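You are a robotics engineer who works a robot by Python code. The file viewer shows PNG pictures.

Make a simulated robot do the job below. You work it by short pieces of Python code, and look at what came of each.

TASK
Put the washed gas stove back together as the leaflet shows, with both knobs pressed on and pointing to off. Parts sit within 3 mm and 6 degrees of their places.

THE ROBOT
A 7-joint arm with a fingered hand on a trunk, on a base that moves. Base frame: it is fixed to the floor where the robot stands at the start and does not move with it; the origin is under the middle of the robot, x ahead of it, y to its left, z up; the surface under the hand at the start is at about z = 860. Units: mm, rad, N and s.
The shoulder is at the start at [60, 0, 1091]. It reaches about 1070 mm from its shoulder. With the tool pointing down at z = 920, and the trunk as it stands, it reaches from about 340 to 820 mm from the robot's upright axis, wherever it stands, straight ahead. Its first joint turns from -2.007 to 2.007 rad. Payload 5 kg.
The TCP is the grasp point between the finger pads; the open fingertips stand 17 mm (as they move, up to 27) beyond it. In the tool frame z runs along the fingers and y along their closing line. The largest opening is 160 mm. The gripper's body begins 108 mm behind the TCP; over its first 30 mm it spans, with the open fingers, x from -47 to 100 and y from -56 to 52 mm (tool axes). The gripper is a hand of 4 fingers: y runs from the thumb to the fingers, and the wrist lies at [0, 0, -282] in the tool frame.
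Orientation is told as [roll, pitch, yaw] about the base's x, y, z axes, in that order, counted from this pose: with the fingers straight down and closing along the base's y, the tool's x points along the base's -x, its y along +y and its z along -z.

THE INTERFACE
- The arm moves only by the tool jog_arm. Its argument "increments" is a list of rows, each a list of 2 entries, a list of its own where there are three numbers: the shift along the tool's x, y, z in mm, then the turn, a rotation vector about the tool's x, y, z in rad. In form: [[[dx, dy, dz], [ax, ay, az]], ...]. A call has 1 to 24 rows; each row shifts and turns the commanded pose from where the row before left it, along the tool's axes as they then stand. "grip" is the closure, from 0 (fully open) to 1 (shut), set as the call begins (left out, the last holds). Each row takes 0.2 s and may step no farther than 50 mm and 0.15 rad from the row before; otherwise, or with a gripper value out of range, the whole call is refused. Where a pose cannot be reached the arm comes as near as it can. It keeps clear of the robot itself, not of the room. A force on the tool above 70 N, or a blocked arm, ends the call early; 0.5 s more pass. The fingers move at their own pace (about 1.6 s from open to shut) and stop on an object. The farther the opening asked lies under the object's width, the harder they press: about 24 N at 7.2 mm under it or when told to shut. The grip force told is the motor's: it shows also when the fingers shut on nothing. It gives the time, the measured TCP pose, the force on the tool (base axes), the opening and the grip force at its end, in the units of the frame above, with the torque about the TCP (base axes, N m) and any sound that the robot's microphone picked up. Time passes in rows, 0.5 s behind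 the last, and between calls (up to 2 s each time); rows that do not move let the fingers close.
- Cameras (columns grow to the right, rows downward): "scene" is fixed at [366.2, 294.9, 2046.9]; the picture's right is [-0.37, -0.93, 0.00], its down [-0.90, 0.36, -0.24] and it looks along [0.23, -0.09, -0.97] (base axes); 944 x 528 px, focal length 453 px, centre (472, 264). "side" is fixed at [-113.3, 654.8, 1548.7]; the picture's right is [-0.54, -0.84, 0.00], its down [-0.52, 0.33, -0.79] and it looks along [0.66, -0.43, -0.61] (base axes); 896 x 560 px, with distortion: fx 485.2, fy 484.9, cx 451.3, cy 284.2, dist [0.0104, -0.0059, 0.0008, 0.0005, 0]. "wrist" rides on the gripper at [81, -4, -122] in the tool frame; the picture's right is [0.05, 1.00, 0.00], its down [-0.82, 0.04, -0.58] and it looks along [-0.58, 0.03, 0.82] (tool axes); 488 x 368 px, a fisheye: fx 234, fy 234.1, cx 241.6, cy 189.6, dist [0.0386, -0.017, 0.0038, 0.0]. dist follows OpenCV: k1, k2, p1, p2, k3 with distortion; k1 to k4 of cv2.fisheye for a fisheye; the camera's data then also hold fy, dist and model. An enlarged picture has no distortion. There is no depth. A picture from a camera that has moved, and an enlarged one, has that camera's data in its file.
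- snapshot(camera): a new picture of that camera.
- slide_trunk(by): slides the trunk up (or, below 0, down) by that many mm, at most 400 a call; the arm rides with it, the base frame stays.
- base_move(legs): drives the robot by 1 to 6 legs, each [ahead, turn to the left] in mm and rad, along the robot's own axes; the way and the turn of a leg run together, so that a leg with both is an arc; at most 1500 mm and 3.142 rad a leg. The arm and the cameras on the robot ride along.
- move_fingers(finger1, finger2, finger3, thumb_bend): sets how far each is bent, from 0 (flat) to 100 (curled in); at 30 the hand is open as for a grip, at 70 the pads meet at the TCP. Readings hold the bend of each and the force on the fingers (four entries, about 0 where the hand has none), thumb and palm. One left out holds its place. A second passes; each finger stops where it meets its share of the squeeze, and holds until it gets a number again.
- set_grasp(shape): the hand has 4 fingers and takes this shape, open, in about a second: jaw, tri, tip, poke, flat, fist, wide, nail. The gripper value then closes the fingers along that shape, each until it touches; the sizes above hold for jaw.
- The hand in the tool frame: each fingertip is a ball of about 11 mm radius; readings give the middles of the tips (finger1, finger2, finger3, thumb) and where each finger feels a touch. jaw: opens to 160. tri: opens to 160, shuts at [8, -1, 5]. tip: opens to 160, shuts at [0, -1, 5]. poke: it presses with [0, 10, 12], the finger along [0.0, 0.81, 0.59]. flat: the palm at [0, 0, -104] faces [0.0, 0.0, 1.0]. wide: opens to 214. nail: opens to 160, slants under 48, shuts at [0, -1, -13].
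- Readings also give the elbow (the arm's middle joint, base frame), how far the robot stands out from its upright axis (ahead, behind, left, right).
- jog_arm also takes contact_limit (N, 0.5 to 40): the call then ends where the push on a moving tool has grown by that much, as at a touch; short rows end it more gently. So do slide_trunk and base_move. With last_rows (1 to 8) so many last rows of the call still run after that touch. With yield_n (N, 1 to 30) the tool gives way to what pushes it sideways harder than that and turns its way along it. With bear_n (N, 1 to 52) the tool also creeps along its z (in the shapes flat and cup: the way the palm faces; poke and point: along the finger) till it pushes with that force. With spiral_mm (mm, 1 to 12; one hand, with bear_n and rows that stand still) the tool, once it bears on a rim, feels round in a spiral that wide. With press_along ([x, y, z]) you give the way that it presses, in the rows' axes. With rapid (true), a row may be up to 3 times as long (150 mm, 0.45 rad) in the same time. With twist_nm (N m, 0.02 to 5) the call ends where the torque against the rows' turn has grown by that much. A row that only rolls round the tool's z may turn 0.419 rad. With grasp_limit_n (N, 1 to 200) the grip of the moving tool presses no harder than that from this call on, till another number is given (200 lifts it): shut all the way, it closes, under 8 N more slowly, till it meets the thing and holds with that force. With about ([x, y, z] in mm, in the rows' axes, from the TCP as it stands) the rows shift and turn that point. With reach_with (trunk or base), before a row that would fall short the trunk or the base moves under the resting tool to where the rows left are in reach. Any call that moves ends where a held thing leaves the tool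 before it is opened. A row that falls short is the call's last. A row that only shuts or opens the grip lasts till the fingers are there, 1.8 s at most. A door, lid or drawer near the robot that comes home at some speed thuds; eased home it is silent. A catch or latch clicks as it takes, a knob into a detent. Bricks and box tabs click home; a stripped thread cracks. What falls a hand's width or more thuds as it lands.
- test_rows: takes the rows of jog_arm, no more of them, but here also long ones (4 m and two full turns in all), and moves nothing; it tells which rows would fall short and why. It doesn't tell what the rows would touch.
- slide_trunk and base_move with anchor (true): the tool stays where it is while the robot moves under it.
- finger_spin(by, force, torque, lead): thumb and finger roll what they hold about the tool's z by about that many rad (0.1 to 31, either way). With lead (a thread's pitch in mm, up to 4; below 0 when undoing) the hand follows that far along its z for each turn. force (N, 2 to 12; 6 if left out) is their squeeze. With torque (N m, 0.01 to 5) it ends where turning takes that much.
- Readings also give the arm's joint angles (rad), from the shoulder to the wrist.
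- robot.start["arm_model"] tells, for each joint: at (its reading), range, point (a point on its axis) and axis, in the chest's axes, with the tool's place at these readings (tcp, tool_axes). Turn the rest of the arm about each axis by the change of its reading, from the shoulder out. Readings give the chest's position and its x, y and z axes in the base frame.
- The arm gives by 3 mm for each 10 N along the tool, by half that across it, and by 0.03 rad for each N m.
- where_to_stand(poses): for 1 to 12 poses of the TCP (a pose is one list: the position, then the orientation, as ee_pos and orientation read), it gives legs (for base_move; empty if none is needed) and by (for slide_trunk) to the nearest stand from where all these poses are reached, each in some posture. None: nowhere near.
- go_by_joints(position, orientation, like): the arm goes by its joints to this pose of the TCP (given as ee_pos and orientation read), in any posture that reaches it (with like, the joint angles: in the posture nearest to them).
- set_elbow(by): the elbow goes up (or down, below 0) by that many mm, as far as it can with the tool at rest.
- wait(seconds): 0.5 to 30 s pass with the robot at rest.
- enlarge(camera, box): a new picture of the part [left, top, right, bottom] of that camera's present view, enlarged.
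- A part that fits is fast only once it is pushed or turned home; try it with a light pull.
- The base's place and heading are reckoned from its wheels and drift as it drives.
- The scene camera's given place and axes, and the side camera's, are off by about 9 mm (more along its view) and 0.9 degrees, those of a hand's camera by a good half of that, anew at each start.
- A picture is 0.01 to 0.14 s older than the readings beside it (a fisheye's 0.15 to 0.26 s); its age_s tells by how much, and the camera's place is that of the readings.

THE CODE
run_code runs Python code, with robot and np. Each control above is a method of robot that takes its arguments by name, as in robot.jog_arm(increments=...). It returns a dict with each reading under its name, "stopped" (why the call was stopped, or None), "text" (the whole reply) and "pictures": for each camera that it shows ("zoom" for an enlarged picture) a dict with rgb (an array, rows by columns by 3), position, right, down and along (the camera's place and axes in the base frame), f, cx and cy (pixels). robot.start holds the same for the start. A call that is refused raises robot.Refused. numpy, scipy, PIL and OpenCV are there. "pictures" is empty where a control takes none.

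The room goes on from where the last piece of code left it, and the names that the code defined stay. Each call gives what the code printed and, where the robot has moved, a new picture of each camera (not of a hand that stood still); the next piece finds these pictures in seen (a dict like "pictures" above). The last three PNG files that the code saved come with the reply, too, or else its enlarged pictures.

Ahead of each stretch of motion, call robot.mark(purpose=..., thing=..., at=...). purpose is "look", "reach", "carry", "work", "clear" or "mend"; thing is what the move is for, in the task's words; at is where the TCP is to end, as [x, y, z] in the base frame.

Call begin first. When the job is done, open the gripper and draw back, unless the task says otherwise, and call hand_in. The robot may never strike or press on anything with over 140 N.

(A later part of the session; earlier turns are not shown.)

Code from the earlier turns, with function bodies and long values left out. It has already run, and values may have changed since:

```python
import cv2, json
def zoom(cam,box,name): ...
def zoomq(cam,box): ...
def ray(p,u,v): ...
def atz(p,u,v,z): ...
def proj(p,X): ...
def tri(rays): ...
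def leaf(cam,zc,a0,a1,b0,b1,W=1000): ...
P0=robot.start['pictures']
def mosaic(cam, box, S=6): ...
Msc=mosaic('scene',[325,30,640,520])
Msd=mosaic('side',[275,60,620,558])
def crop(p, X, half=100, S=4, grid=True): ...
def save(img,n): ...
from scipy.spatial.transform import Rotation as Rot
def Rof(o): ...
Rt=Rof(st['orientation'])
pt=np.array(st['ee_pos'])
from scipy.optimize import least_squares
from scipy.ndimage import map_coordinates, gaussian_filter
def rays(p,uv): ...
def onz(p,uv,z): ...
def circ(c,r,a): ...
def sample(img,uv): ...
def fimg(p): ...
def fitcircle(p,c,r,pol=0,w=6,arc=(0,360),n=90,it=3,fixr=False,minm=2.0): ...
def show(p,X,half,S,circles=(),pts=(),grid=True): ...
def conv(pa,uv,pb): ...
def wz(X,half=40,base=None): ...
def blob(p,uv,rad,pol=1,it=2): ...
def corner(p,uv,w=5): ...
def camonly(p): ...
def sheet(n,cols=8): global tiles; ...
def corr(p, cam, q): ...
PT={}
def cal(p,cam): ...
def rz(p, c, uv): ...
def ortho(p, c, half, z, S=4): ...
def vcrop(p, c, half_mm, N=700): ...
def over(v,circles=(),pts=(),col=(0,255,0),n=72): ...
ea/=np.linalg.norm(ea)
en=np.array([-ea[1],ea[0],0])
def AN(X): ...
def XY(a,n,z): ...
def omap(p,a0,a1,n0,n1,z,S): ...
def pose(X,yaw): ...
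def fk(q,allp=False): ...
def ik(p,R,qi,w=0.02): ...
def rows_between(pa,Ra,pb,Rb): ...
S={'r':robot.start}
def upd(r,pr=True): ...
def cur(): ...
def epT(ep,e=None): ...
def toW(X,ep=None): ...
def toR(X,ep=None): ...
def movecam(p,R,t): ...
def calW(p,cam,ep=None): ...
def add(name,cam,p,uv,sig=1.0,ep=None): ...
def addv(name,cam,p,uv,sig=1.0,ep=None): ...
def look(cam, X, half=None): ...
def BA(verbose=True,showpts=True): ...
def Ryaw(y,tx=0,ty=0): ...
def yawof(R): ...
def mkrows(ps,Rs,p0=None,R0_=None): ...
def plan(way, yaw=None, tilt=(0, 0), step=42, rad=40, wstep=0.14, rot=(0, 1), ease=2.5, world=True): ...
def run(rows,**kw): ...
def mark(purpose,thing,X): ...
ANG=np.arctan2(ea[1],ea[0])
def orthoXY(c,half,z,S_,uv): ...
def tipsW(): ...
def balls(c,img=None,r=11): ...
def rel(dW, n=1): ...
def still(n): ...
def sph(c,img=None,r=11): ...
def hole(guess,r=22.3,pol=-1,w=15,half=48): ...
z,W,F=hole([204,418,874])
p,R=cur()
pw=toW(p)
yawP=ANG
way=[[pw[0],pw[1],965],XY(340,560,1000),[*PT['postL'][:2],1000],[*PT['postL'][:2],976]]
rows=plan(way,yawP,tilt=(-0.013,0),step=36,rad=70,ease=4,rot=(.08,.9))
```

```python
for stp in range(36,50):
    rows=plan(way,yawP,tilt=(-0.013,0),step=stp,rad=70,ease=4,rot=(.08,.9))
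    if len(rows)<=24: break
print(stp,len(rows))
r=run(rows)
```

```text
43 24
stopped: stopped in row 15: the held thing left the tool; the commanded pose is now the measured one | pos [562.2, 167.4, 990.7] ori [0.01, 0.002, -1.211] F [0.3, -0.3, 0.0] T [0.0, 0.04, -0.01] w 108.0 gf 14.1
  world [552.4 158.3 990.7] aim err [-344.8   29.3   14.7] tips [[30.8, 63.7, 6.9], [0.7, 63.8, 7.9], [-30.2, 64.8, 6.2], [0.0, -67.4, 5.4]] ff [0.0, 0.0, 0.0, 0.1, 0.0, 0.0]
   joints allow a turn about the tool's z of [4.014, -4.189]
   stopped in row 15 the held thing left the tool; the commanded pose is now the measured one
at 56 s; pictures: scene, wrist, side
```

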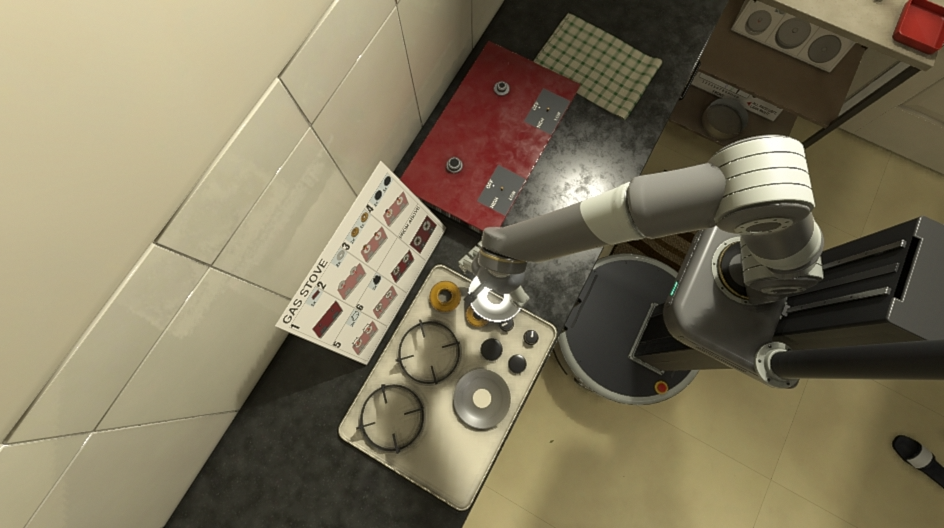

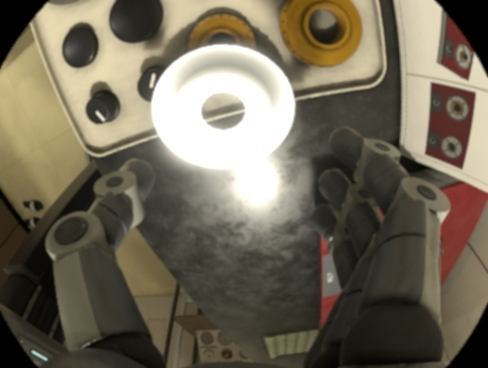

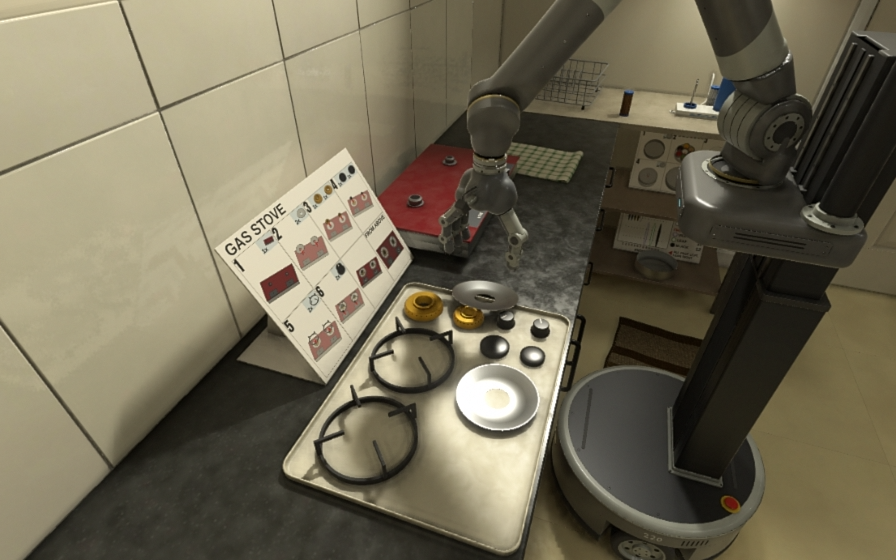

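```python
print(S['r']['text'])
a=look('side',XY(170,510,885),70);b=look('scene',XY(170,510,885),70);w=look('wrist',XY(170,510,885),110)
save(a['rgb'],'a');save(b['rgb'],'b');save(w['rgb'],'c')
```

```text
clock: 56.4
ee_pos: [562.2, 167.4, 990.7]
orientation: [0.01, 0.002, -1.211]
ft_force: [0.3, -0.3, 0.0]
wrist_torque: [0.0, 0.04, -0.01]
gripper_width: 108.0
grip_force: 14.1
shape: jaw
bend: [43.0, 43.0, 43.0, 44.0]
finger forces: [0.0, 0.0, 0.0, 0.1, 0.0, 0.0]
fingertips: [[30.8, 63.7, 6.9], [0.7, 63.8, 7.9], [-30.2, 64.8, 6.2], [0.0, -67.4, 5.4]]
joint angles: [-0.452, 0.534, 0.042, 1.89, -0.257, 0.826, 0.621]
elbow: [450.3, -102.0, 1545.6]
joints allow a turn about the tool's z of: [4.014, -4.189]
trunk travel left (down, up): [-840.0, 150.0]
robot x, y, heading: [305.4, -349.3, 0.673]
stands out: [621.0, 302.0, 349.0, 345.0]
chest position: [307.8, -348.2, 1231.5]
chest axes: [[0.7799, 0.6259, -0.0003], [-0.6259, 0.7799, -0.0003], [0.0, 0.0004, 1.0]]
stopped in row 15: the held thing left the tool; the commanded pose is now the measured one
at 56 s; pictures: a.png, b.png, c.png
```

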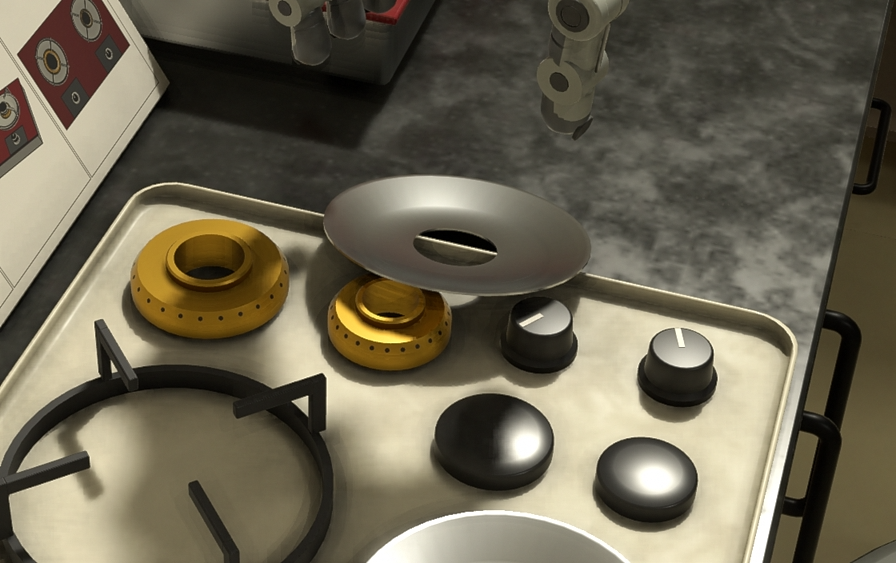

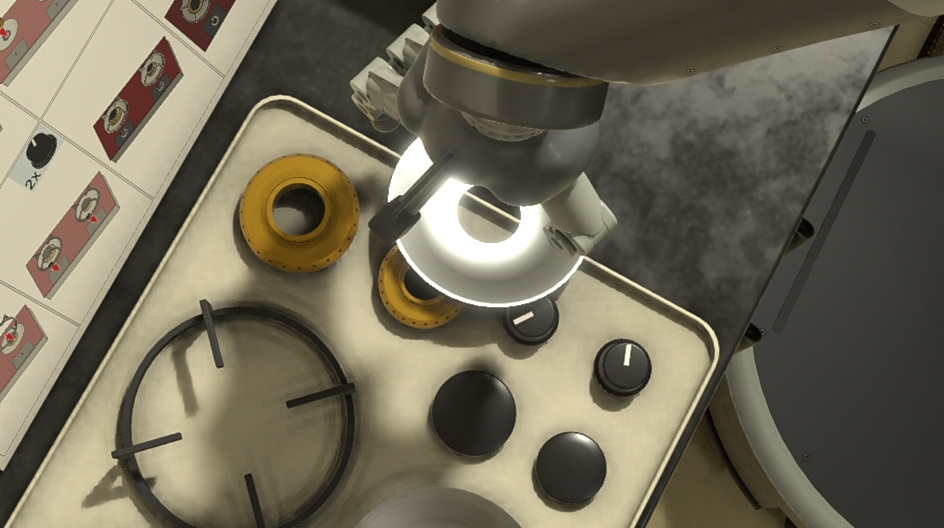

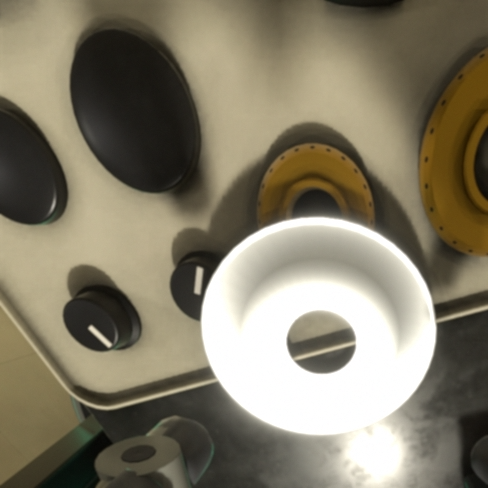

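```python
def circ3(c,nv,r,a):
    nv=np.array(nv,float)/np.linalg.norm(nv);u=np.cross([0,1,0],nv);u/=np.linalg.norm(u);v=np.cross(nv,u)
    return np.array(c)+r*(np.outer(np.cos(a),u)+np.outer(np.sin(a),v))
def edges(p,c,nv,r,pol=0,w=5,n=90,minm=2):
    img=fimg(p);a=np.linspace(0,2*np.pi,n,endpoint=False)
    uv=proj(p,circ3(c,nv,r,a)); tg=proj(p,circ3(c,nv,r,a+1e-3))-uv; nr=np.stack([tg[:,1],-tg[:,0]],1); nr/=np.linalg.norm(nr,axis=1)[:,None]
    out=proj(p,circ3(c,nv,r*1.01,a))-uv; nr*=np.sign((nr*out).sum(1))[:,None]
    s=np.arange(-w,w+.01,.25); v=sample(img,uv[:,None]+s[None,:,None]*nr[:,None])
    g=np.gradient(gaussian_filter(v,(0,2,0)),axis=1)*4
    m=np.linalg.norm(g,axis=2)/1.732 if pol==0 else pol*g.mean(2)
    i=m.argmax(1);ok=(i>0)&(i<len(s)-1)&(m.max(1)>minm)&(uv>3).all(1)&(uv[:,0]<img.shape[1]-3)&(uv[:,1]<img.shape[0]-3)
    return (uv+s[i][:,None]*nr)[ok]
def fit3(views,c,nv,r,freer=False,fs=.3):
    # views: list of (cam, edge pixels)
    def f(q):
        n=np.array([q[3],q[4],1.]);n/=np.linalg.norm(n);out=[]
        for p,e in views:
            o,d=rays(p,e);X=o+d*(((q[:3]-o)@n)/(d@n))[:,None]
            rad=X-q[:3];L=np.linalg.norm(rad,axis=1);tg=np.cross(n,rad/L[:,None]);m=np.cross(tg,d);m/=np.linalg.norm(m,axis=1)[:,None]
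            out.append((L-(q[5] if freer else r))*np.abs((m*rad/L[:,None]).sum(1)))
        return np.concatenate(out)
    s=least_squares(f,np.r_[c,nv[0]/nv[2],nv[1]/nv[2],r],loss='cauchy',f_scale=fs)
    n=np.array([s.x[3],s.x[4],1.]);return s.x[:3],n/np.linalg.norm(n),(s.x[5] if freer else r),float(np.median(np.abs(s.fun)))
def over3(p,cs,img=None):
    img=p['rgb'].copy() if img is None else img
    for c,nv,r in cs:
        for q in proj(p,circ3(c,nv,r,np.linspace(0,2*np.pi,72))): cv2.circle(img,(int(q[0]),int(q[1])),1,(0,255,0),-1)
    return img
A,B,Wc=calW(a,'side'),calW(b,'scene'),calW(w,'wrist')
V=[(A,np.array([(324,222),(360,187),(430,176),(520,191),(580,225),(591,250),(560,284),(490,295),(400,280),(345,252)])),(B,np.array([(388,195),(400,245),(450,296),(500,306),(560,289),(582,260),(410,146)])),(Wc,np.array([(202,320),(240,241),(315,217),(395,245),(436,330),(400,405),(320,435),(235,400)]))]
c,nv,r_,e=fit3(V,XY(200,510,890),[0,0,1],71.7,fs=3)
for it in range(3):
    V=[(P,edges(P,c,nv,71.7,pol,w=4)) for P,pol in((A,0),(B,-1),(Wc,-1))]
    c,nv,r_,e=fit3(V,c,nv,71.7)
print(c,AN(c),nv,AN(nv),np.degrees(np.arccos(nv[2])),e)
DC,DN=c,nv
save(over3(A,[(c,nv,71.7),(c-nv*10,nv,22.5),(PT['bS'],[0,0,1],14.5),(PT['bB'],[0,0,1],18.5)],over(A,pts=[PT['m1'],PT['m2']])),'a')
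save(over3(B,[(c,nv,71.7),(c-nv*10,nv,22.5),(PT['bS'],[0,0,1],14.5),(PT['bB'],[0,0,1],18.5)],over(B,pts=[PT['m1'],PT['m2']])),'b')
save(over3(Wc,[(c,nv,71.7),(c-nv*10,nv,22.5),(PT['bS'],[0,0,1],14.5),(PT['bB'],[0,0,1],18.5)],over(Wc,pts=[PT['m1'],PT['m2']])),'c')
```

```text
[537.48148139 159.63639488 882.90054051] [213.24239526 518.55356741] [ 0.14826247 -0.18533535  0.9714263 ] [ 0.23733939 -0.00098111] 13.729681719211946 0.5538204155528422
at 56 s; pictures: a.png, b.png, c.png
```

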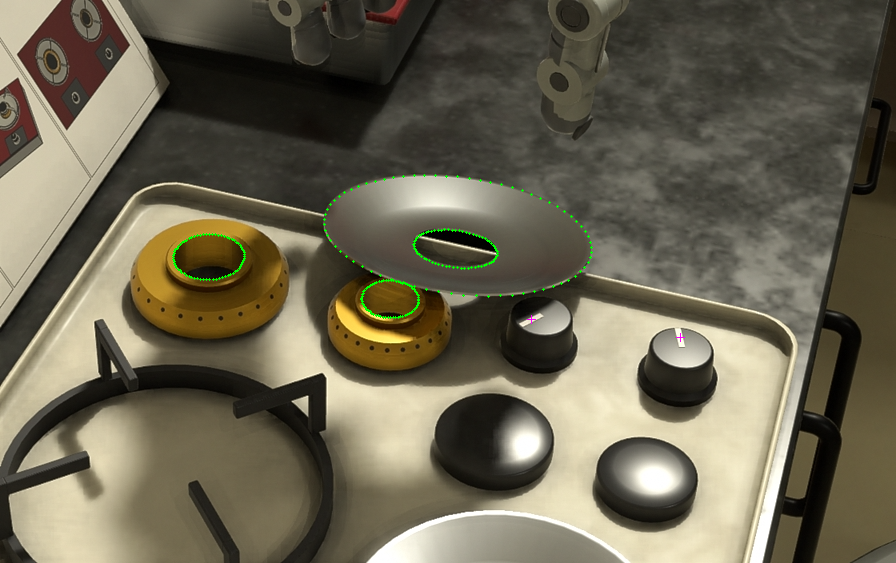

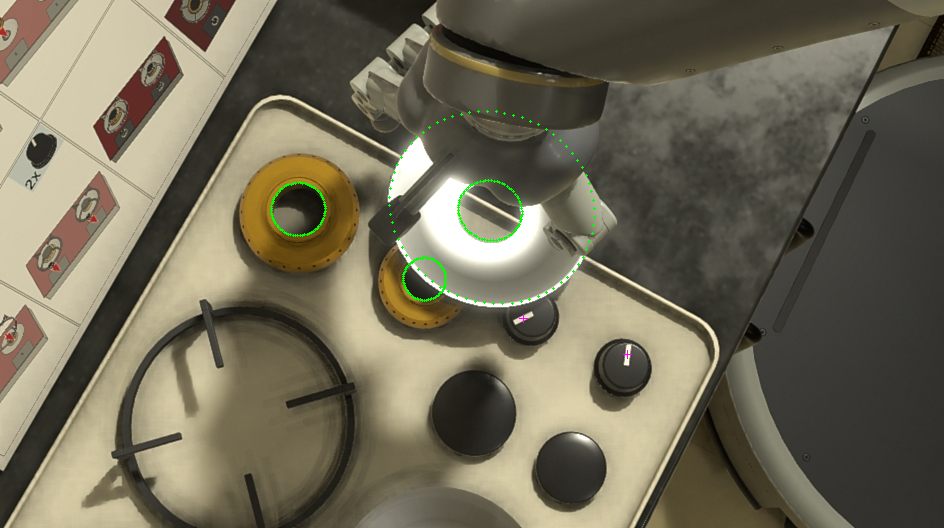

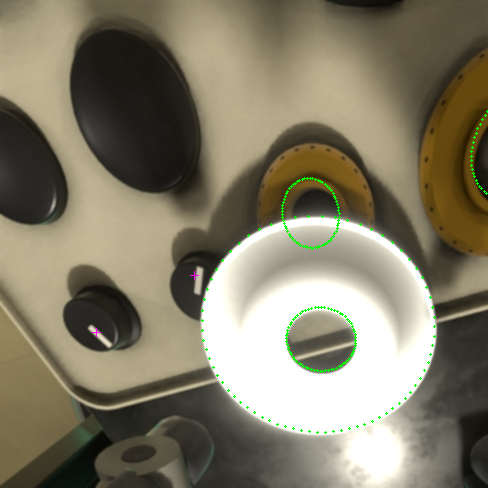

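```python
import os,glob
fs=sorted(os.listdir('.'));print(len(fs),fs[-45:])
T=tipsW()
a2=look('side',T[3]+[0,0,25],45);b2=look('side',T[0]+[0,0,25],45)
save(np.vstack([sph(calW(a2,'side')),sph(calW(b2,'side'))]),'a')
w2=look('wrist',T[3]+[0,0,22],60);w3=look('wrist',T[0]+[0,0,22],60)
save(np.hstack([sph(calW(w2,'wrist')),sph(calW(w3,'wrist'))]),'b')
```

```text
12 ['.link', '.mark', '.new', '.shown', 'a.png', 'b.png', 'c.png', 'now.json', 'pics', 'printed.txt', 'z1.png', 'z2.png']
at 56 s; pictures: a.png, b.png
```

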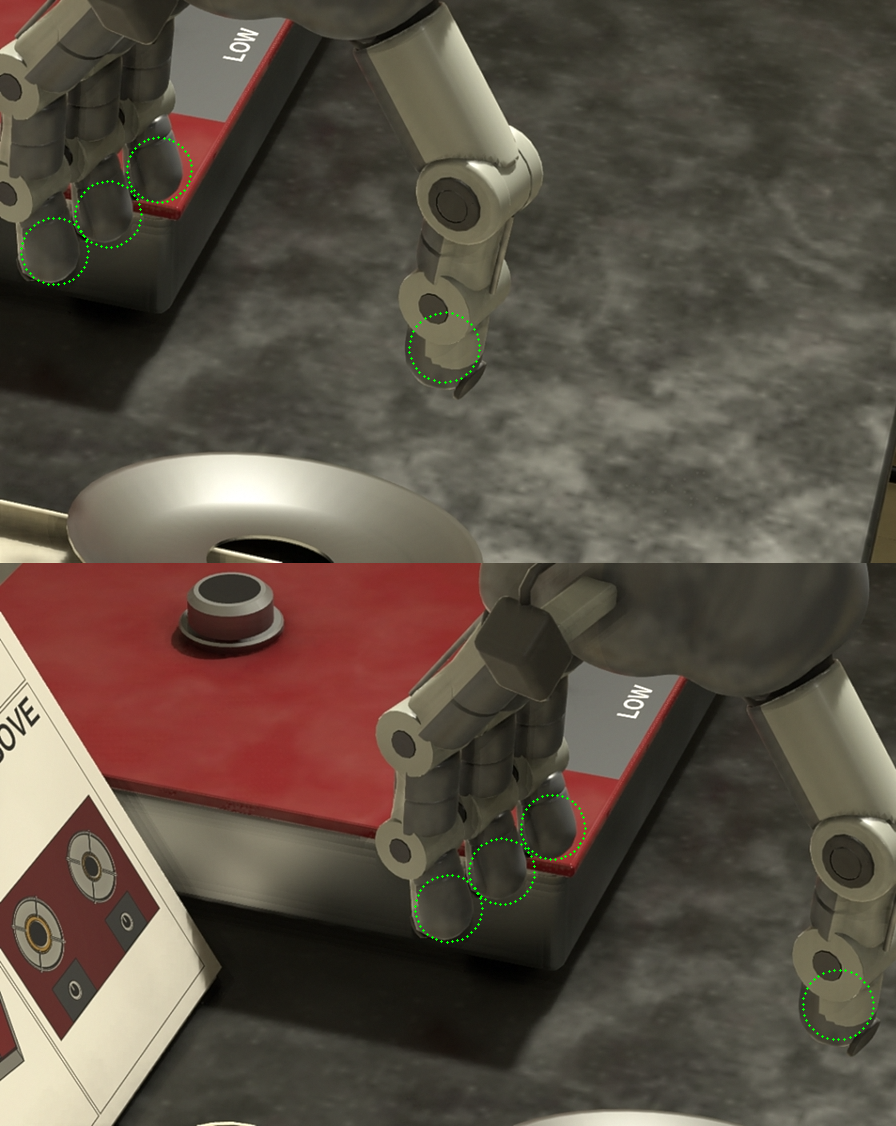

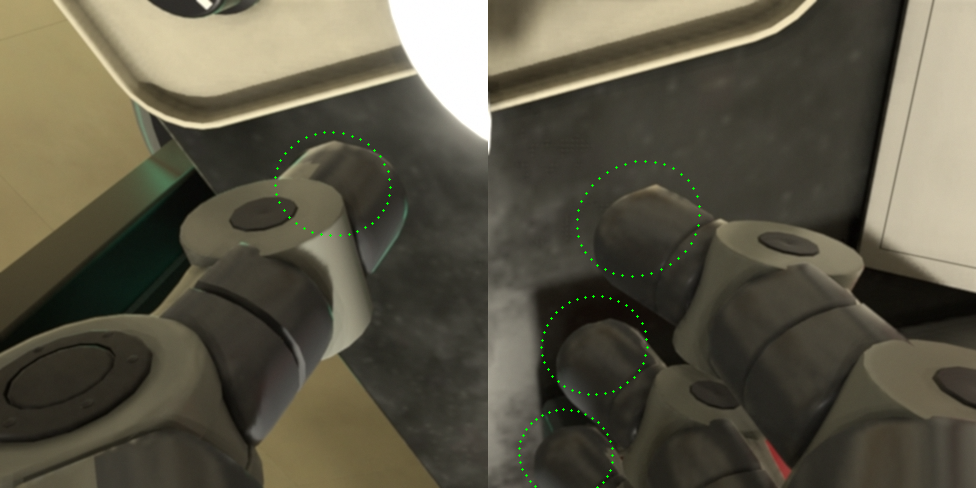

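```python
def toolpt(c,uv,x):
    p,R=cur();Rw=epT(S['ep'])[0]@R;pw=toW(p)
    o,d=ray(c,*uv);o=Rw.T@(o-pw);d=Rw.T@d
    return o+d*(x-o[0])/d[0]
A2,B2=calW(a2,'side'),calW(b2,'side')
print('f distal',toolpt(B2,(400,287),41),'mid',toolpt(B2,(404,180),41),'tip',toolpt(B2,(445,343),30))
print('t distal',toolpt(A2,(433,308),13),'mid',toolpt(A2,(452,203),15),'tip',toolpt(A2,(443,352),0))
print('wrist: f distal',toolpt(calW(w3,'wrist'),(300,243),41),'t distal',toolpt(calW(w2,'wrist'),(264,213),13),'t mid',toolpt(calW(w2,'wrist'),(60,376),15))
print('hA start',Rt.T@(PT['hA']-pt))
c0=cal(Msd,'side')
o,d=ray(c0,*(np.array([362,697])/1.5+[1277,71]));o=Rt.T@(o-pt);d=Rt.T@d;print('f distal start',o+d*(41-o[0])/d[0])
w0=cal(P0['wrist'],'wrist')
for nm,uv,x in (('t distal start',(92.5,181.5),13),('t mid start',(82,226),15),('f distal start',(399,150),41),('f mid start',(424,190),41)):
    o,d=ray(w0,*uv);o=Rt.T@(o-pt);d=Rt.T@d;print(nm,o+d*(x-o[0])/d[0])
# tray rim height: line seen in side and scene
Csd=cal(Msd,'side');Csc=cal(Msc,'scene')
ims=[]
for z in (870,874,878):
    ims.append(np.hstack([omap(Csc,170,250,330,480,z,3),omap(Csd,170,250,330,480,z,3)]))
save(np.hstack(ims),'a')
print(sorted(os.listdir('pics'))[-30:])
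```

```text
f distal [ 41.          76.22849809 -16.37020183] mid [ 41.          74.72646494 -57.20342073] tip [30.         65.8481158   7.09089467]
t distal [ 13.         -68.67433803 -17.68937214] mid [ 15.         -72.27165435 -58.73991836] tip [  0.         -67.04023889   7.24190358]
wrist: f distal [ 41.          70.85765853 -26.30603268] t distal [ 13.         -63.8259251  -24.82170584] t mid [ 15.         -68.63369546 -63.21170969]
hA start [ 40.38497079  71.29241726 -56.51056929]
f distal start [ 41.          87.24389427 -18.76385493]
t distal start [ 13.         -81.39908916 -21.81905846]
t mid start [ 15.         -65.73617914 -57.87104414]
f distal start [ 41.          81.15052147 -22.37492296]
f mid start [ 41.          70.59936113 -58.11549191]
['168_side.json', '168_side.png', '168_wrist.json', '168_wrist.png', '170_scene.json', '170_scene.png', '170_side.json', '170_side.png', '170_wrist.json', '170_wrist.png', '171_zoom.json', '171_zoom.png', '172_zoom.json', '172_zoom.png', '173_wrist.json', '173_wrist.png', '174_zoom.json', '174_zoom.png', '175_zoom.json', '175_zoom.png', '176_zoom.json', '176_zoom.png', '177_wrist.json', '177_wrist.png', '178_zoom.json', '178_zoom.png', '179_wrist.json', '179_wrist.png', '180_zoom.json', '180_zoom.png']
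at 56 s; pictures: a.png
```

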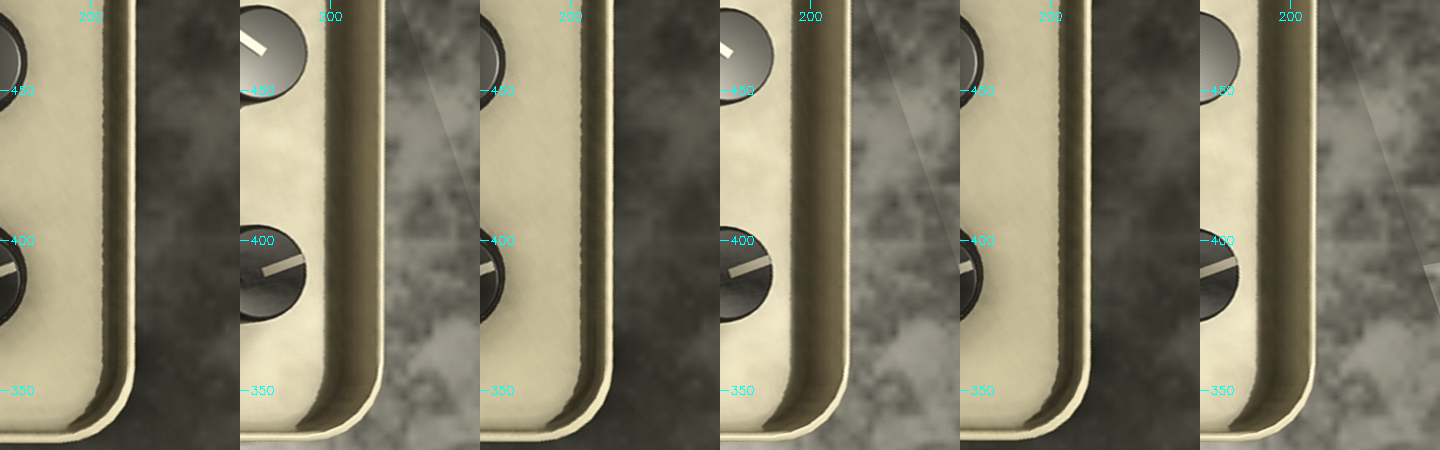

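```python
wa=look('wrist',PT['m2']*.5+PT['m1']*.5,48);Wa=calW(wa,'wrist')
for n in('m1','m2'):
    addv(n,'wrist',wa,blob(wa,proj(Wa,PT[n])+[6,8],36)[0],1.5)
wb=look('wrist',PT['bB'],40);Wb=calW(wb,'wrist')
F=fitcircle(Wb,PT['bB']+[0,0,0],18.4,0,w=18,it=4);print(F['c'],F['r'],F['n'],F['rms'],PT['bB'])
save(np.hstack([over(Wa,pts=[PT['m1'],PT['m2']]),over(Wb,[(F['c'],F['r'])],[PT['bB']])]),'b')
sheet('a',2)
```

```text
[586.76449053 284.90373802 887.10307717] 20.549524037493825 44 0.16686833956016 [584.83916388 285.34499494 887.10307717]
at 56 s; pictures: b.png, a.png
```

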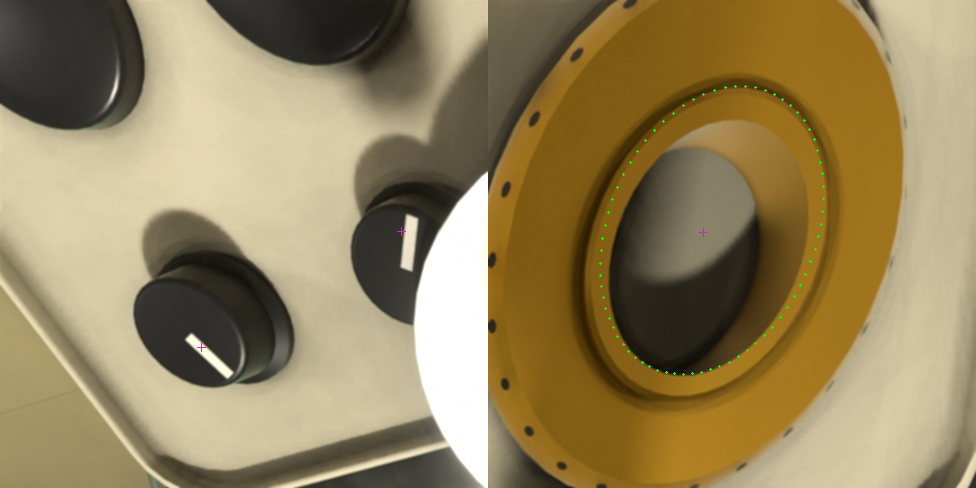

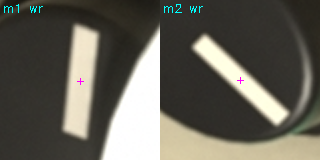

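```python
F=fitcircle(Wb,atz(Wb,221,247,887.1),18.3,0,w=7,it=4);print(F['c'],F['r'],F['n'],F['rms'],PT['bB'])
add('bB','wrist',wb,F['uv'],1.5)
BA()
A,B,Wc=calW(a,'side'),calW(b,'scene'),calW(w,'wrist')
c,nv=DC,DN
for it in range(3):
    V=[(P,edges(P,c,nv,71.7,pol,w=4)) for P,pol in((A,0),(B,-1),(Wc,-1))]
    c,nv,r_,e=fit3(V,c,nv,71.7)
print(c,AN(c),nv,AN(nv),np.degrees(np.arccos(nv[2])),e)
DC,DN=c,nv
def handpose(phi,lean,roll,yc,zc):
    # phi: direction of tool y in the counter frame; lean: hand's tilt toward +a; roll about tool x; dish centre at tool (0,yc,zc)
    yd=np.cos(phi)*ea+np.sin(phi)*en
    R=Ryaw(np.arctan2(yd[1],yd[0])-np.pi/2)
    R=Rot.from_rotvec(en*lean).as_matrix()@R@Rot.from_rotvec([roll,0,0]).as_matrix()
    return DC-R@np.array([0,yc,zc]),R
def report(p,R):
    for nm,t,rr in (('f1',[30,90,6.5],10),('f1c',[30,78,6.5],10),('f2',[0,90,6.3],10),('f2c',[0,83,6.3],10),('f3',[-30,90,6.5],10),('f3c',[-30,78,6.5],10),('th',[0,-92,4.2],12),('thc',[0,-75.5,4.8],12)):
        X=p+R@np.array(t,float);an=AN(X)
        fl=X[2]-rr-(863.5 if an[0]<210 else 861)
        rim=np.hypot(an[0]-212.5,max(0,X[2]-872))-rr-1.5
        print(nm,an.round(1),X[2].round(1),'floor',fl.round(1),'trayrim',rim.round(1),'depth',(-(X-DC)@DN).round(1))
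hp,hR=handpose(np.radians(80),np.radians(11),-0.03,4.5,0.5);report(hp,hR)
```

```text
[587.70284584 282.90592213 887.1       ] 18.523063005545932 90 0.04334114642268481 [584.83916388 285.34499494 887.10307717]
side [-1.2  0.6  1.8] [-0.12 -0.42 -0.65] sd [2.1 1.1 1.8] [0.07 0.12 0.13]
scene [  3.6  -5.2 -10. ] [-0.24 -0.19  0.61] sd [2.2 2.3 1.8] [0.11 0.12 0.13]
wrist [ 2.8 -3.1  3.5] [-0.46 -0.35  0.11] sd [0.8 0.8 0.8] [0.12 0.1  0.1 ]
epoch 1 [ -4.6352 -11.6844   0.0117] [1.0609 0.8993 0.0019]
view 14 [-0.4   0.19 -0.08] [0.6 1.3 1.1]
bB [584.1 285.4 886.7] [0.8 0.8 0.8]
bS [505.9 223.  886.7] [0.8 0.8 0.7]
d1h [307.6 294.7 865. ] [1.  1.  0.6]
d2h [207.5 419.6 865.1] [1.2 1.2 0.6]
dotL [804.2  56.5 927.8] [0.9 1.  0.9]
dotR [ 972.7 -154.   927.9] [1.3 1.4 0.9]
f1 [ 514.5  115.  1185. ] [0.5 0.5 0.5]
hA [ 503.4   95.3 1250. ] [0.9 0.9 0.9]
m1 [455.6 170.6 885.9] [0.8 0.9 0.7]
m2 [405.9 115.  885.9] [0.8 0.9 0.7]
pL1 [855.6  21.  927.8] [1.  1.1 0.9]
pL2 [780.7 114.6 927.9] [0.9 1.  0.9]
pR1 [1024.  -189.6  927.8] [1.5 1.5 0.9]
pR2 [949.4 -96.  927.8] [1.3 1.3 0.9]
postL [897.7 131.5 946.9] [0.9 1.1 1. ]
postR [1066.   -79.1  946.9] [1.3 1.5 1.1]
s1t0 [500.7 372.7 909.5] [1.  0.9 0.8]
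s1t1 [468.4 412.4 909.4] [1.  0.9 0.8]
s1t2 [460.8 340.7 909.5] [0.9 0.9 0.8]
s1t3 [428.4 380.7 909.4] [1.  0.9 0.8]
s2t0 [387.4 514.6 909.5] [1.2 1.  0.8]
s2t1 [355.1 554.3 909.4] [1.3 1.  0.8]
s2t2 [346.9 482.6 909.5] [1.1 1.  0.8]
s2t3 [314.8 522.7 909.4] [1.2 1.1 0.8]
stemL [784.4  40.6 941.3] [0.9 1.  0.9]
stemR [ 952.8 -169.8  941.3] [1.4 1.4 0.9]
[534.3159026  161.01615197 886.03147779] [210.18086601 516.95617661] [ 0.13074906 -0.17322341  0.97616512] [ 0.21691605 -0.00700653] 12.534602193704664 0.4640904243576433
f1 [195.1 606.5] 885.5 floor 12.0 trayrim 10.5 depth 4.5
f1c [193.  594.7] 885.5 floor 12.0 trayrim 12.2 depth 4.8
f2 [224.2 601.3] 880.0 floor 9.0 trayrim 2.7 depth 3.4
f2c [222.9 594.4] 880.0 floor 9.0 trayrim 1.7 depth 3.6
f3 [253.1 596.1] 874.2 floor 3.2 trayrim 29.2 depth 2.8
f3c [251.  584.3] 874.2 floor 3.2 trayrim 27.1 depth 3.1
th [192.5 422.1] 882.8 floor 7.3 trayrim 9.2 depth 6.4
thc [195.3 438.3] 882.1 floor 6.6 trayrim 6.5 depth 6.5
at 56 s; pictures: none, as the robot has not moved
```

```python
def decomp(R):
    s=least_squares(lambda q:Rot.from_matrix(Ryaw(*q).T@R).as_rotvec(),[yawof(R),0,0]); return s.x[0],tuple(s.x[1:])
hp,hR=handpose(np.radians(78),np.radians(11.5),-0.03,4.0,0.3);report(hp,hR)
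y_,t_=decomp(hR);print(y_,t_)
mark('mend','drip dish',hp)
way=[hp-hR[:,2]*65,hp-hR[:,2]*30]
rows=plan(way,y_,tilt=t_,step=22,rad=25,rot=(0,.8))
r=run(rows,grip=0)
```

```text
f1 [198.3 607.5] 884.8 floor 11.3 trayrim 7.6 depth 4.5
f1c [195.7 595.7] 884.9 floor 11.4 trayrim 9.7 depth 4.8
f2 [227.  601.2] 879.1 floor 8.1 trayrim 4.7 depth 3.7
f2c [225.6 594.4] 879.2 floor 8.2 trayrim 3.4 depth 3.9
f3 [255.8 595. ] 873.1 floor 2.1 trayrim 31.8 depth 3.3
f3c [253.3 583.3] 873.2 floor 2.2 trayrim 29.3 depth 3.6
th [189.3 423.2] 883.4 floor 7.9 trayrim 12.3 depth 6.5
thc [192.6 439.4] 882.6 floor 7.1 trayrim 9.0 depth 6.6
-1.1043343809529127 (np.float64(0.012116884100043348), np.float64(0.19627381579352052))
stopped: None | pos [544.7, 162.5, 916.3] ori [-0.01, 0.193, -1.12] F [0.4, -0.2, -0.5] T [0.04, 0.01, 0.02] w 159.7 gf 0.0
  world [534.1 153.6 916.3] aim err [ 0.3 -0.5  0.5] tips [[30.3, 89.8, 7.5], [0.0, 91.6, 6.5], [-30.3, 90.3, 6.1], [-0.1, -92.4, 4.1]] ff [0.1, 0.0, 0.1, 0.0, 0.1, 0.1]
   joints allow a turn about the tool's z of [3.665, -4.189]
at 58 s; pictures: scene, wrist, side
```

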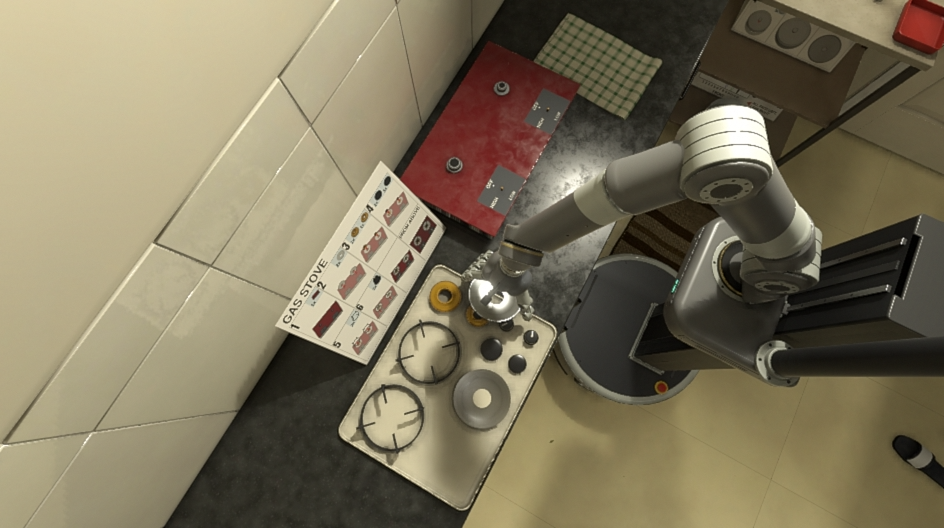

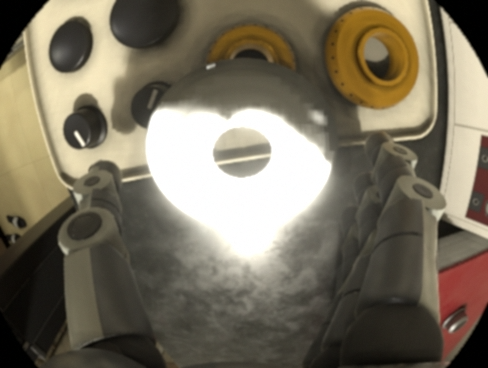

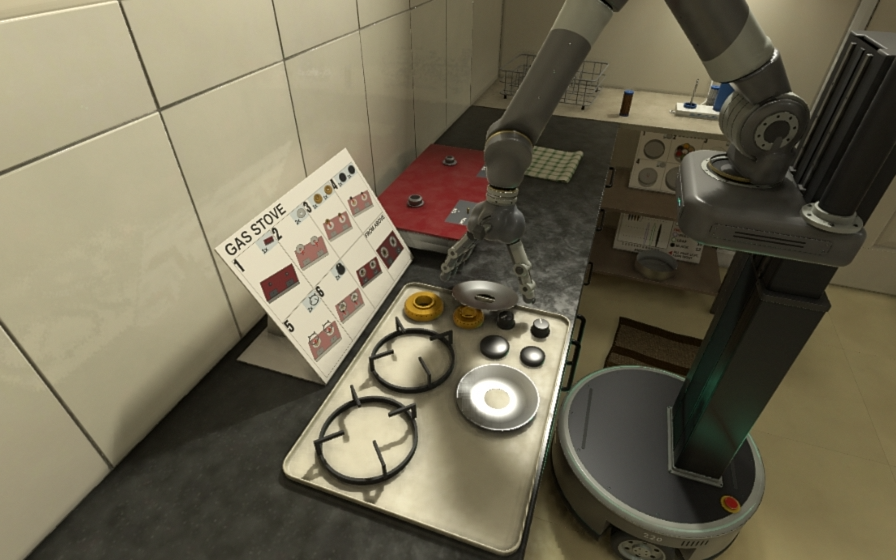

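```python
def curW():
    p,R=cur(); return toW(p),epT(S['ep'])[0]@R
def intool(X): p,R=curW(); return R.T@(np.array(X)-p)
a=look('side',DC,55);b=look('scene',DC,50);w=look('wrist',DC,115)
A,B,Wc=calW(a,'side'),calW(b,'scene'),calW(w,'wrist')
c,nv=DC,DN
for it in range(3):
    V=[(P,edges(P,c,nv,71.7,pol,w=4)) for P,pol in((A,0),(B,0),(Wc,0))]
    c,nv,r_,e=fit3(V,c,nv,71.7)
print(c,AN(c),nv,np.degrees(np.arccos(nv[2])),e,intool(c))
save(sph(A,over3(A,[(c,nv,71.7),(c-nv*10,nv,22.5)])),'a')
save(sph(B,over3(B,[(c,nv,71.7),(c-nv*10,nv,22.5)])),'b')
save(cv2.resize(over3(Wc,[(c,nv,71.7),(c-nv*10,nv,22.5)]),None,fx=1.6,fy=1.6),'c')
```

```text
[533.82074086 160.77888988 884.84446603] [210.05461174 516.42181876] [ 0.14917727 -0.18203121  0.97191089] 13.6122044152835 0.45246761198100593 [ 0.40822059  3.3347169  32.09864787]
at 58 s; pictures: a.png, b.png, c.png
```

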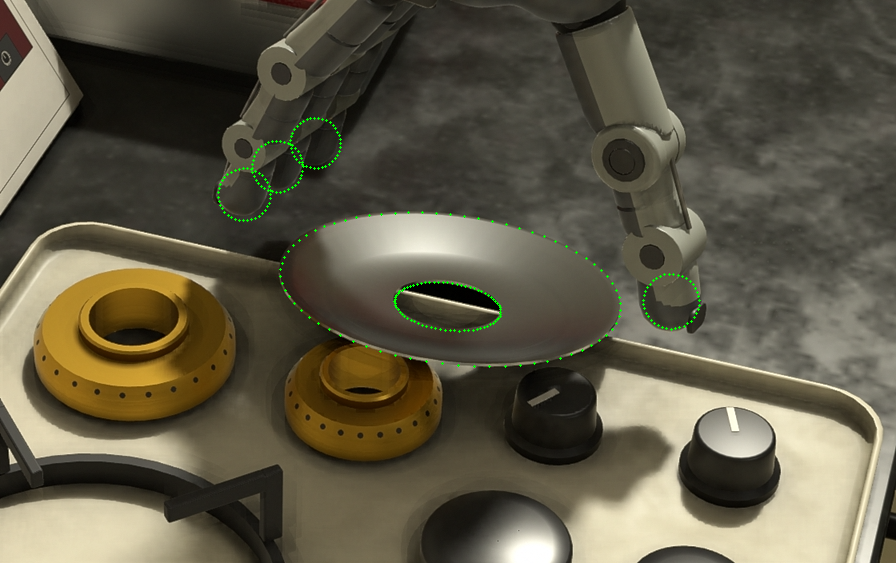

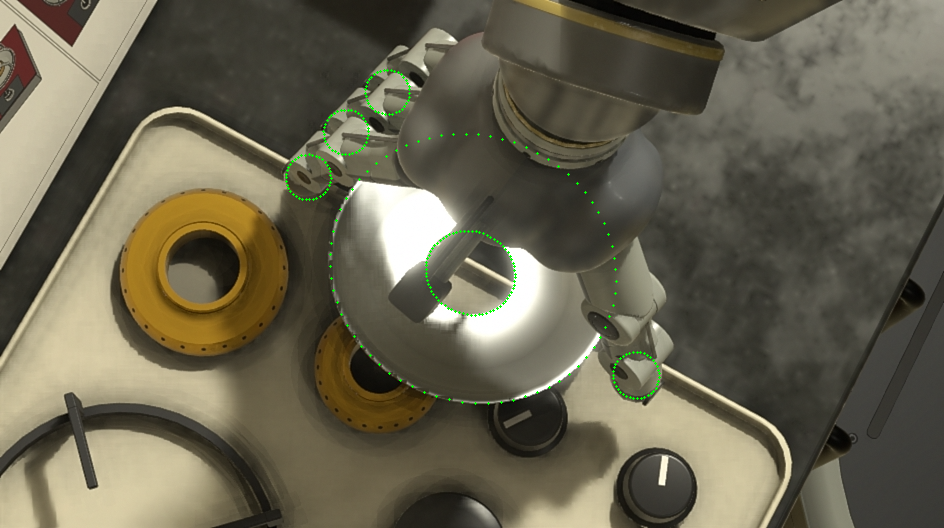

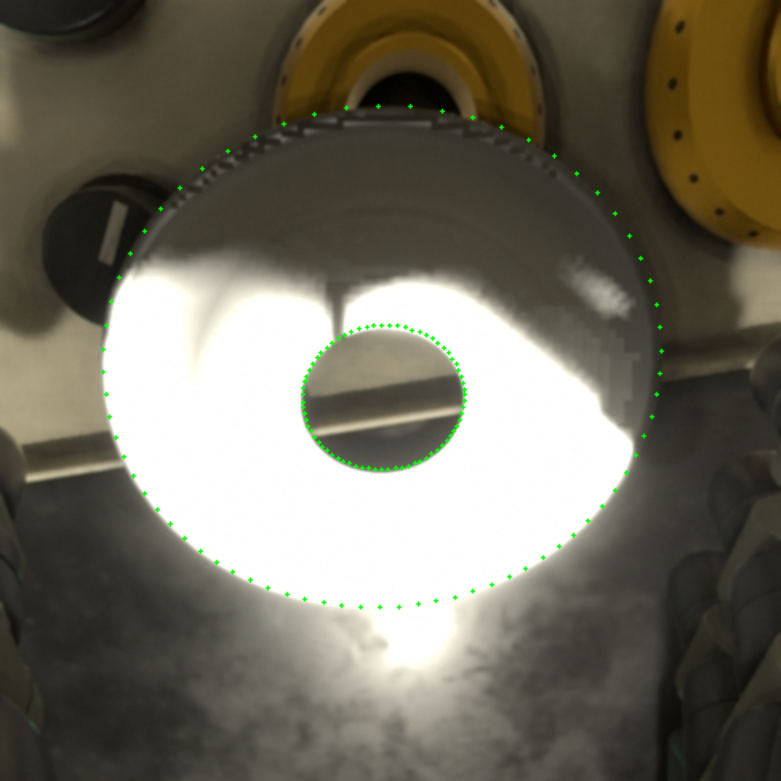

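```python
DC,DN=c,nv
hp,hR=handpose(np.radians(78),np.radians(11.5),-0.03,4.0,0.3);report(hp,hR)
y_,t_=decomp(hR)
rows=plan([hp],y_,tilt=t_,step=4.5,ease=1)
r=run(rows,contact_limit=3,grasp_limit_n=8)
```

```text
f1 [198.1 606.9] 883.6 floor 10.1 trayrim 7.0 depth 3.9
f1c [195.6 595.2] 883.7 floor 10.2 trayrim 9.1 depth 4.3
f2 [226.9 600.7] 877.9 floor 6.9 trayrim 4.1 depth 2.6
f2c [225.5 593.8] 878.0 floor 7.0 trayrim 2.8 depth 2.9
f3 [255.6 594.4] 871.9 floor 0.9 trayrim 31.6 depth 1.7
f3c [253.1 582.7] 872.0 floor 1.0 trayrim 29.1 depth 2.2
th [189.2 422.7] 882.2 floor 6.7 trayrim 11.9 depth 7.7
thc [192.5 438.8] 881.4 floor 5.9 trayrim 8.6 depth 7.6
stopped: None | pos [542.2, 168.6, 887.0] ori [-0.019, 0.199, -1.12] F [-0.2, 0.8, -0.2] T [-0.01, 0.01, -0.01] w 159.7 gf 0.1
  world [531.5 159.6 887. ] aim err [1.2 0.7 1.8] tips [[30.3, 89.8, 7.5], [0.0, 91.6, 6.5], [-30.3, 90.3, 6.1], [-0.1, -92.4, 4.1]] ff [0.0, 0.1, 0.1, 0.1, 0.0, 0.1]
   joints allow a turn about the tool's z of [3.665, -4.363]
at 60 s; pictures: scene, wrist, side
```

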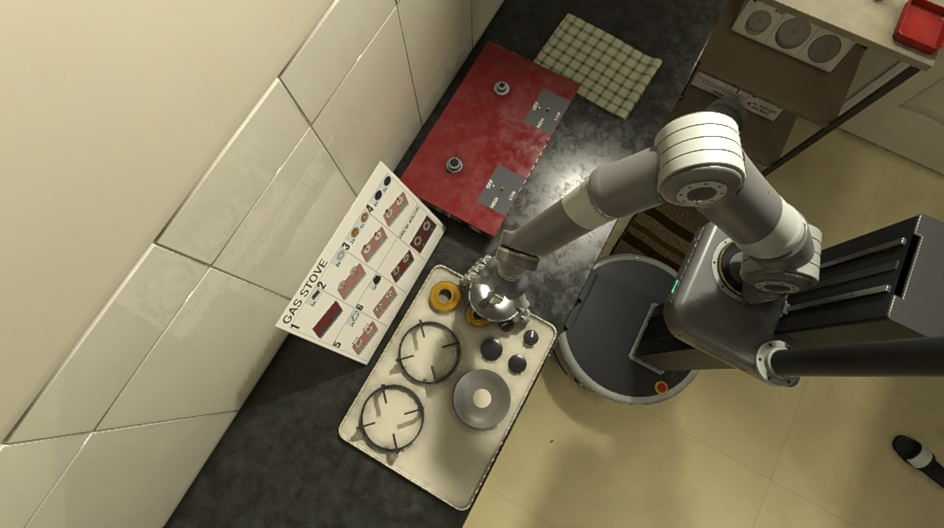

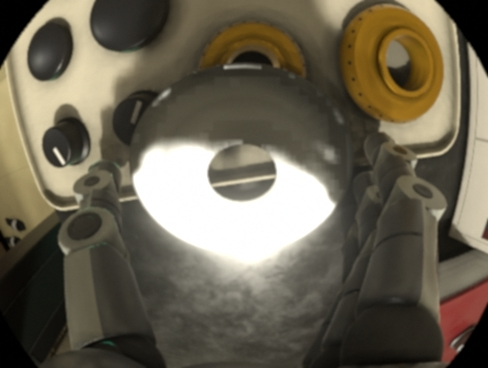

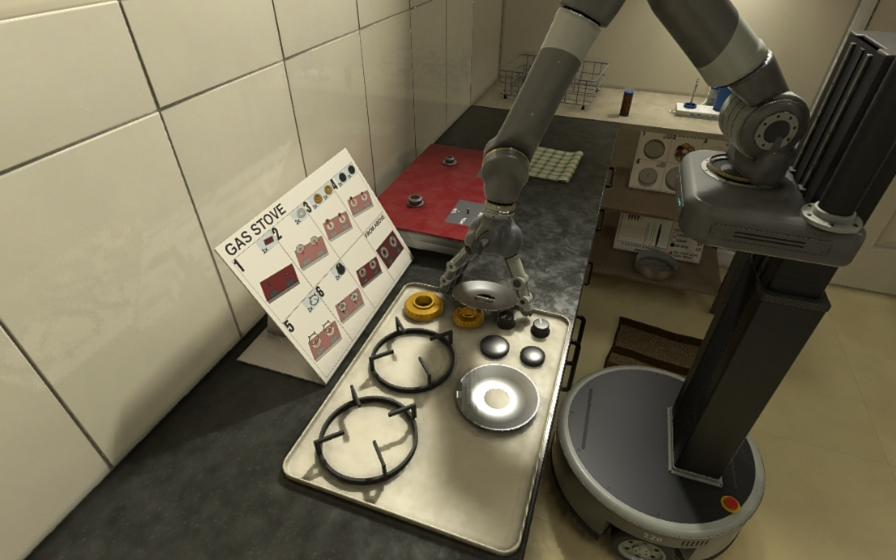

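```python
r=run(rel([-0.8,-0.5,-2.2],1),contact_limit=3)
report(*curW());print(intool(DC))
r=upd(robot.move_fingers(finger1=36.8,finger2=34.2,finger3=36.8,thumb_bend=46));print(r['text'])
```

```text
stopped: None | pos [541.7, 167.2, 883.7] ori [-0.017, 0.199, -1.12] F [0.2, 0.0, -0.7] T [0.02, -0.03, -0.04] w 159.7 gf 0.1
  world [531.  158.2 883.7] aim err [ 0.3 -0.9 -1.1] tips [[30.3, 89.8, 7.5], [0.0, 91.6, 6.5], [-30.3, 90.3, 6.1], [-0.1, -92.4, 4.1]] ff [0.0, 0.0, 0.0, 0.0, 0.1, 0.0]
   joints allow a turn about the tool's z of [3.665, -4.363]
f1 [199.3 607.1] 881.8 floor 8.3 trayrim 4.9 depth 5.4
f1c [196.8 595.3] 882.0 floor 8.5 trayrim 7.1 depth 5.8
f2 [228.  600.7] 876.0 floor 5.0 trayrim 4.6 depth 4.2
f2c [226.6 593.9] 876.1 floor 5.1 trayrim 3.2 depth 4.4
f3 [256.7 594.4] 869.9 floor -1.1 trayrim 32.7 depth 3.4
f3c [254.2 582.7] 870.1 floor -0.9 trayrim 30.2 depth 3.8
th [190.  422.8] 881.1 floor 5.6 trayrim 10.8 depth 8.5
thc [193.4 439. ] 880.3 floor 4.8 trayrim 7.3 depth 8.5
[ 1.23186371  3.65000954 -0.98126711]
stopped: None | pos [541.2, 167.9, 884.4] ori [-0.017, 0.199, -1.12] F [0.5, 0.1, -0.2] T [0.02, 0.01, -0.01] w 185.8 gf 0.1
clock: 62.1
ee_pos: [541.2, 167.9, 884.4]
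orientation: [-0.017, 0.199, -1.12]
ft_force: [0.5, 0.1, -0.2]
mean force: [-0.14, 0.06, 0.07]
wrist_torque: [0.02, 0.01, -0.01]
gripper_width: 185.8
grip_force: 0.1
shape: fingers
bend: [27.0, 27.0, 30.0, 22.0]
finger forces: [0.0, 0.1, 0.0, 0.0, 0.0, 0.1]
fingertips: [[30.4, 94.8, 3.6], [-0.4, 94.2, 4.3], [-30.1, 92.3, 4.9], [0.7, -103.5, -1.4]]
joint angles: [-0.246, 0.717, 0.218, 2.005, -0.007, 0.379, 0.45]
elbow: [519.3, -80.4, 1497.3]
trunk travel left (down, up): [-840.0, 150.0]
robot x, y, heading: [305.4, -349.3, 0.673]
stands out: [619.0, 302.0, 345.0, 345.0]
chest position: [307.7, -348.4, 1231.5]
chest axes: [[0.7801, 0.6257, -0.0001], [-0.6257, 0.7801, -0.0002], [0.0, 0.0002, 1.0]]
at 62 s; pictures: scene, wrist, side
```

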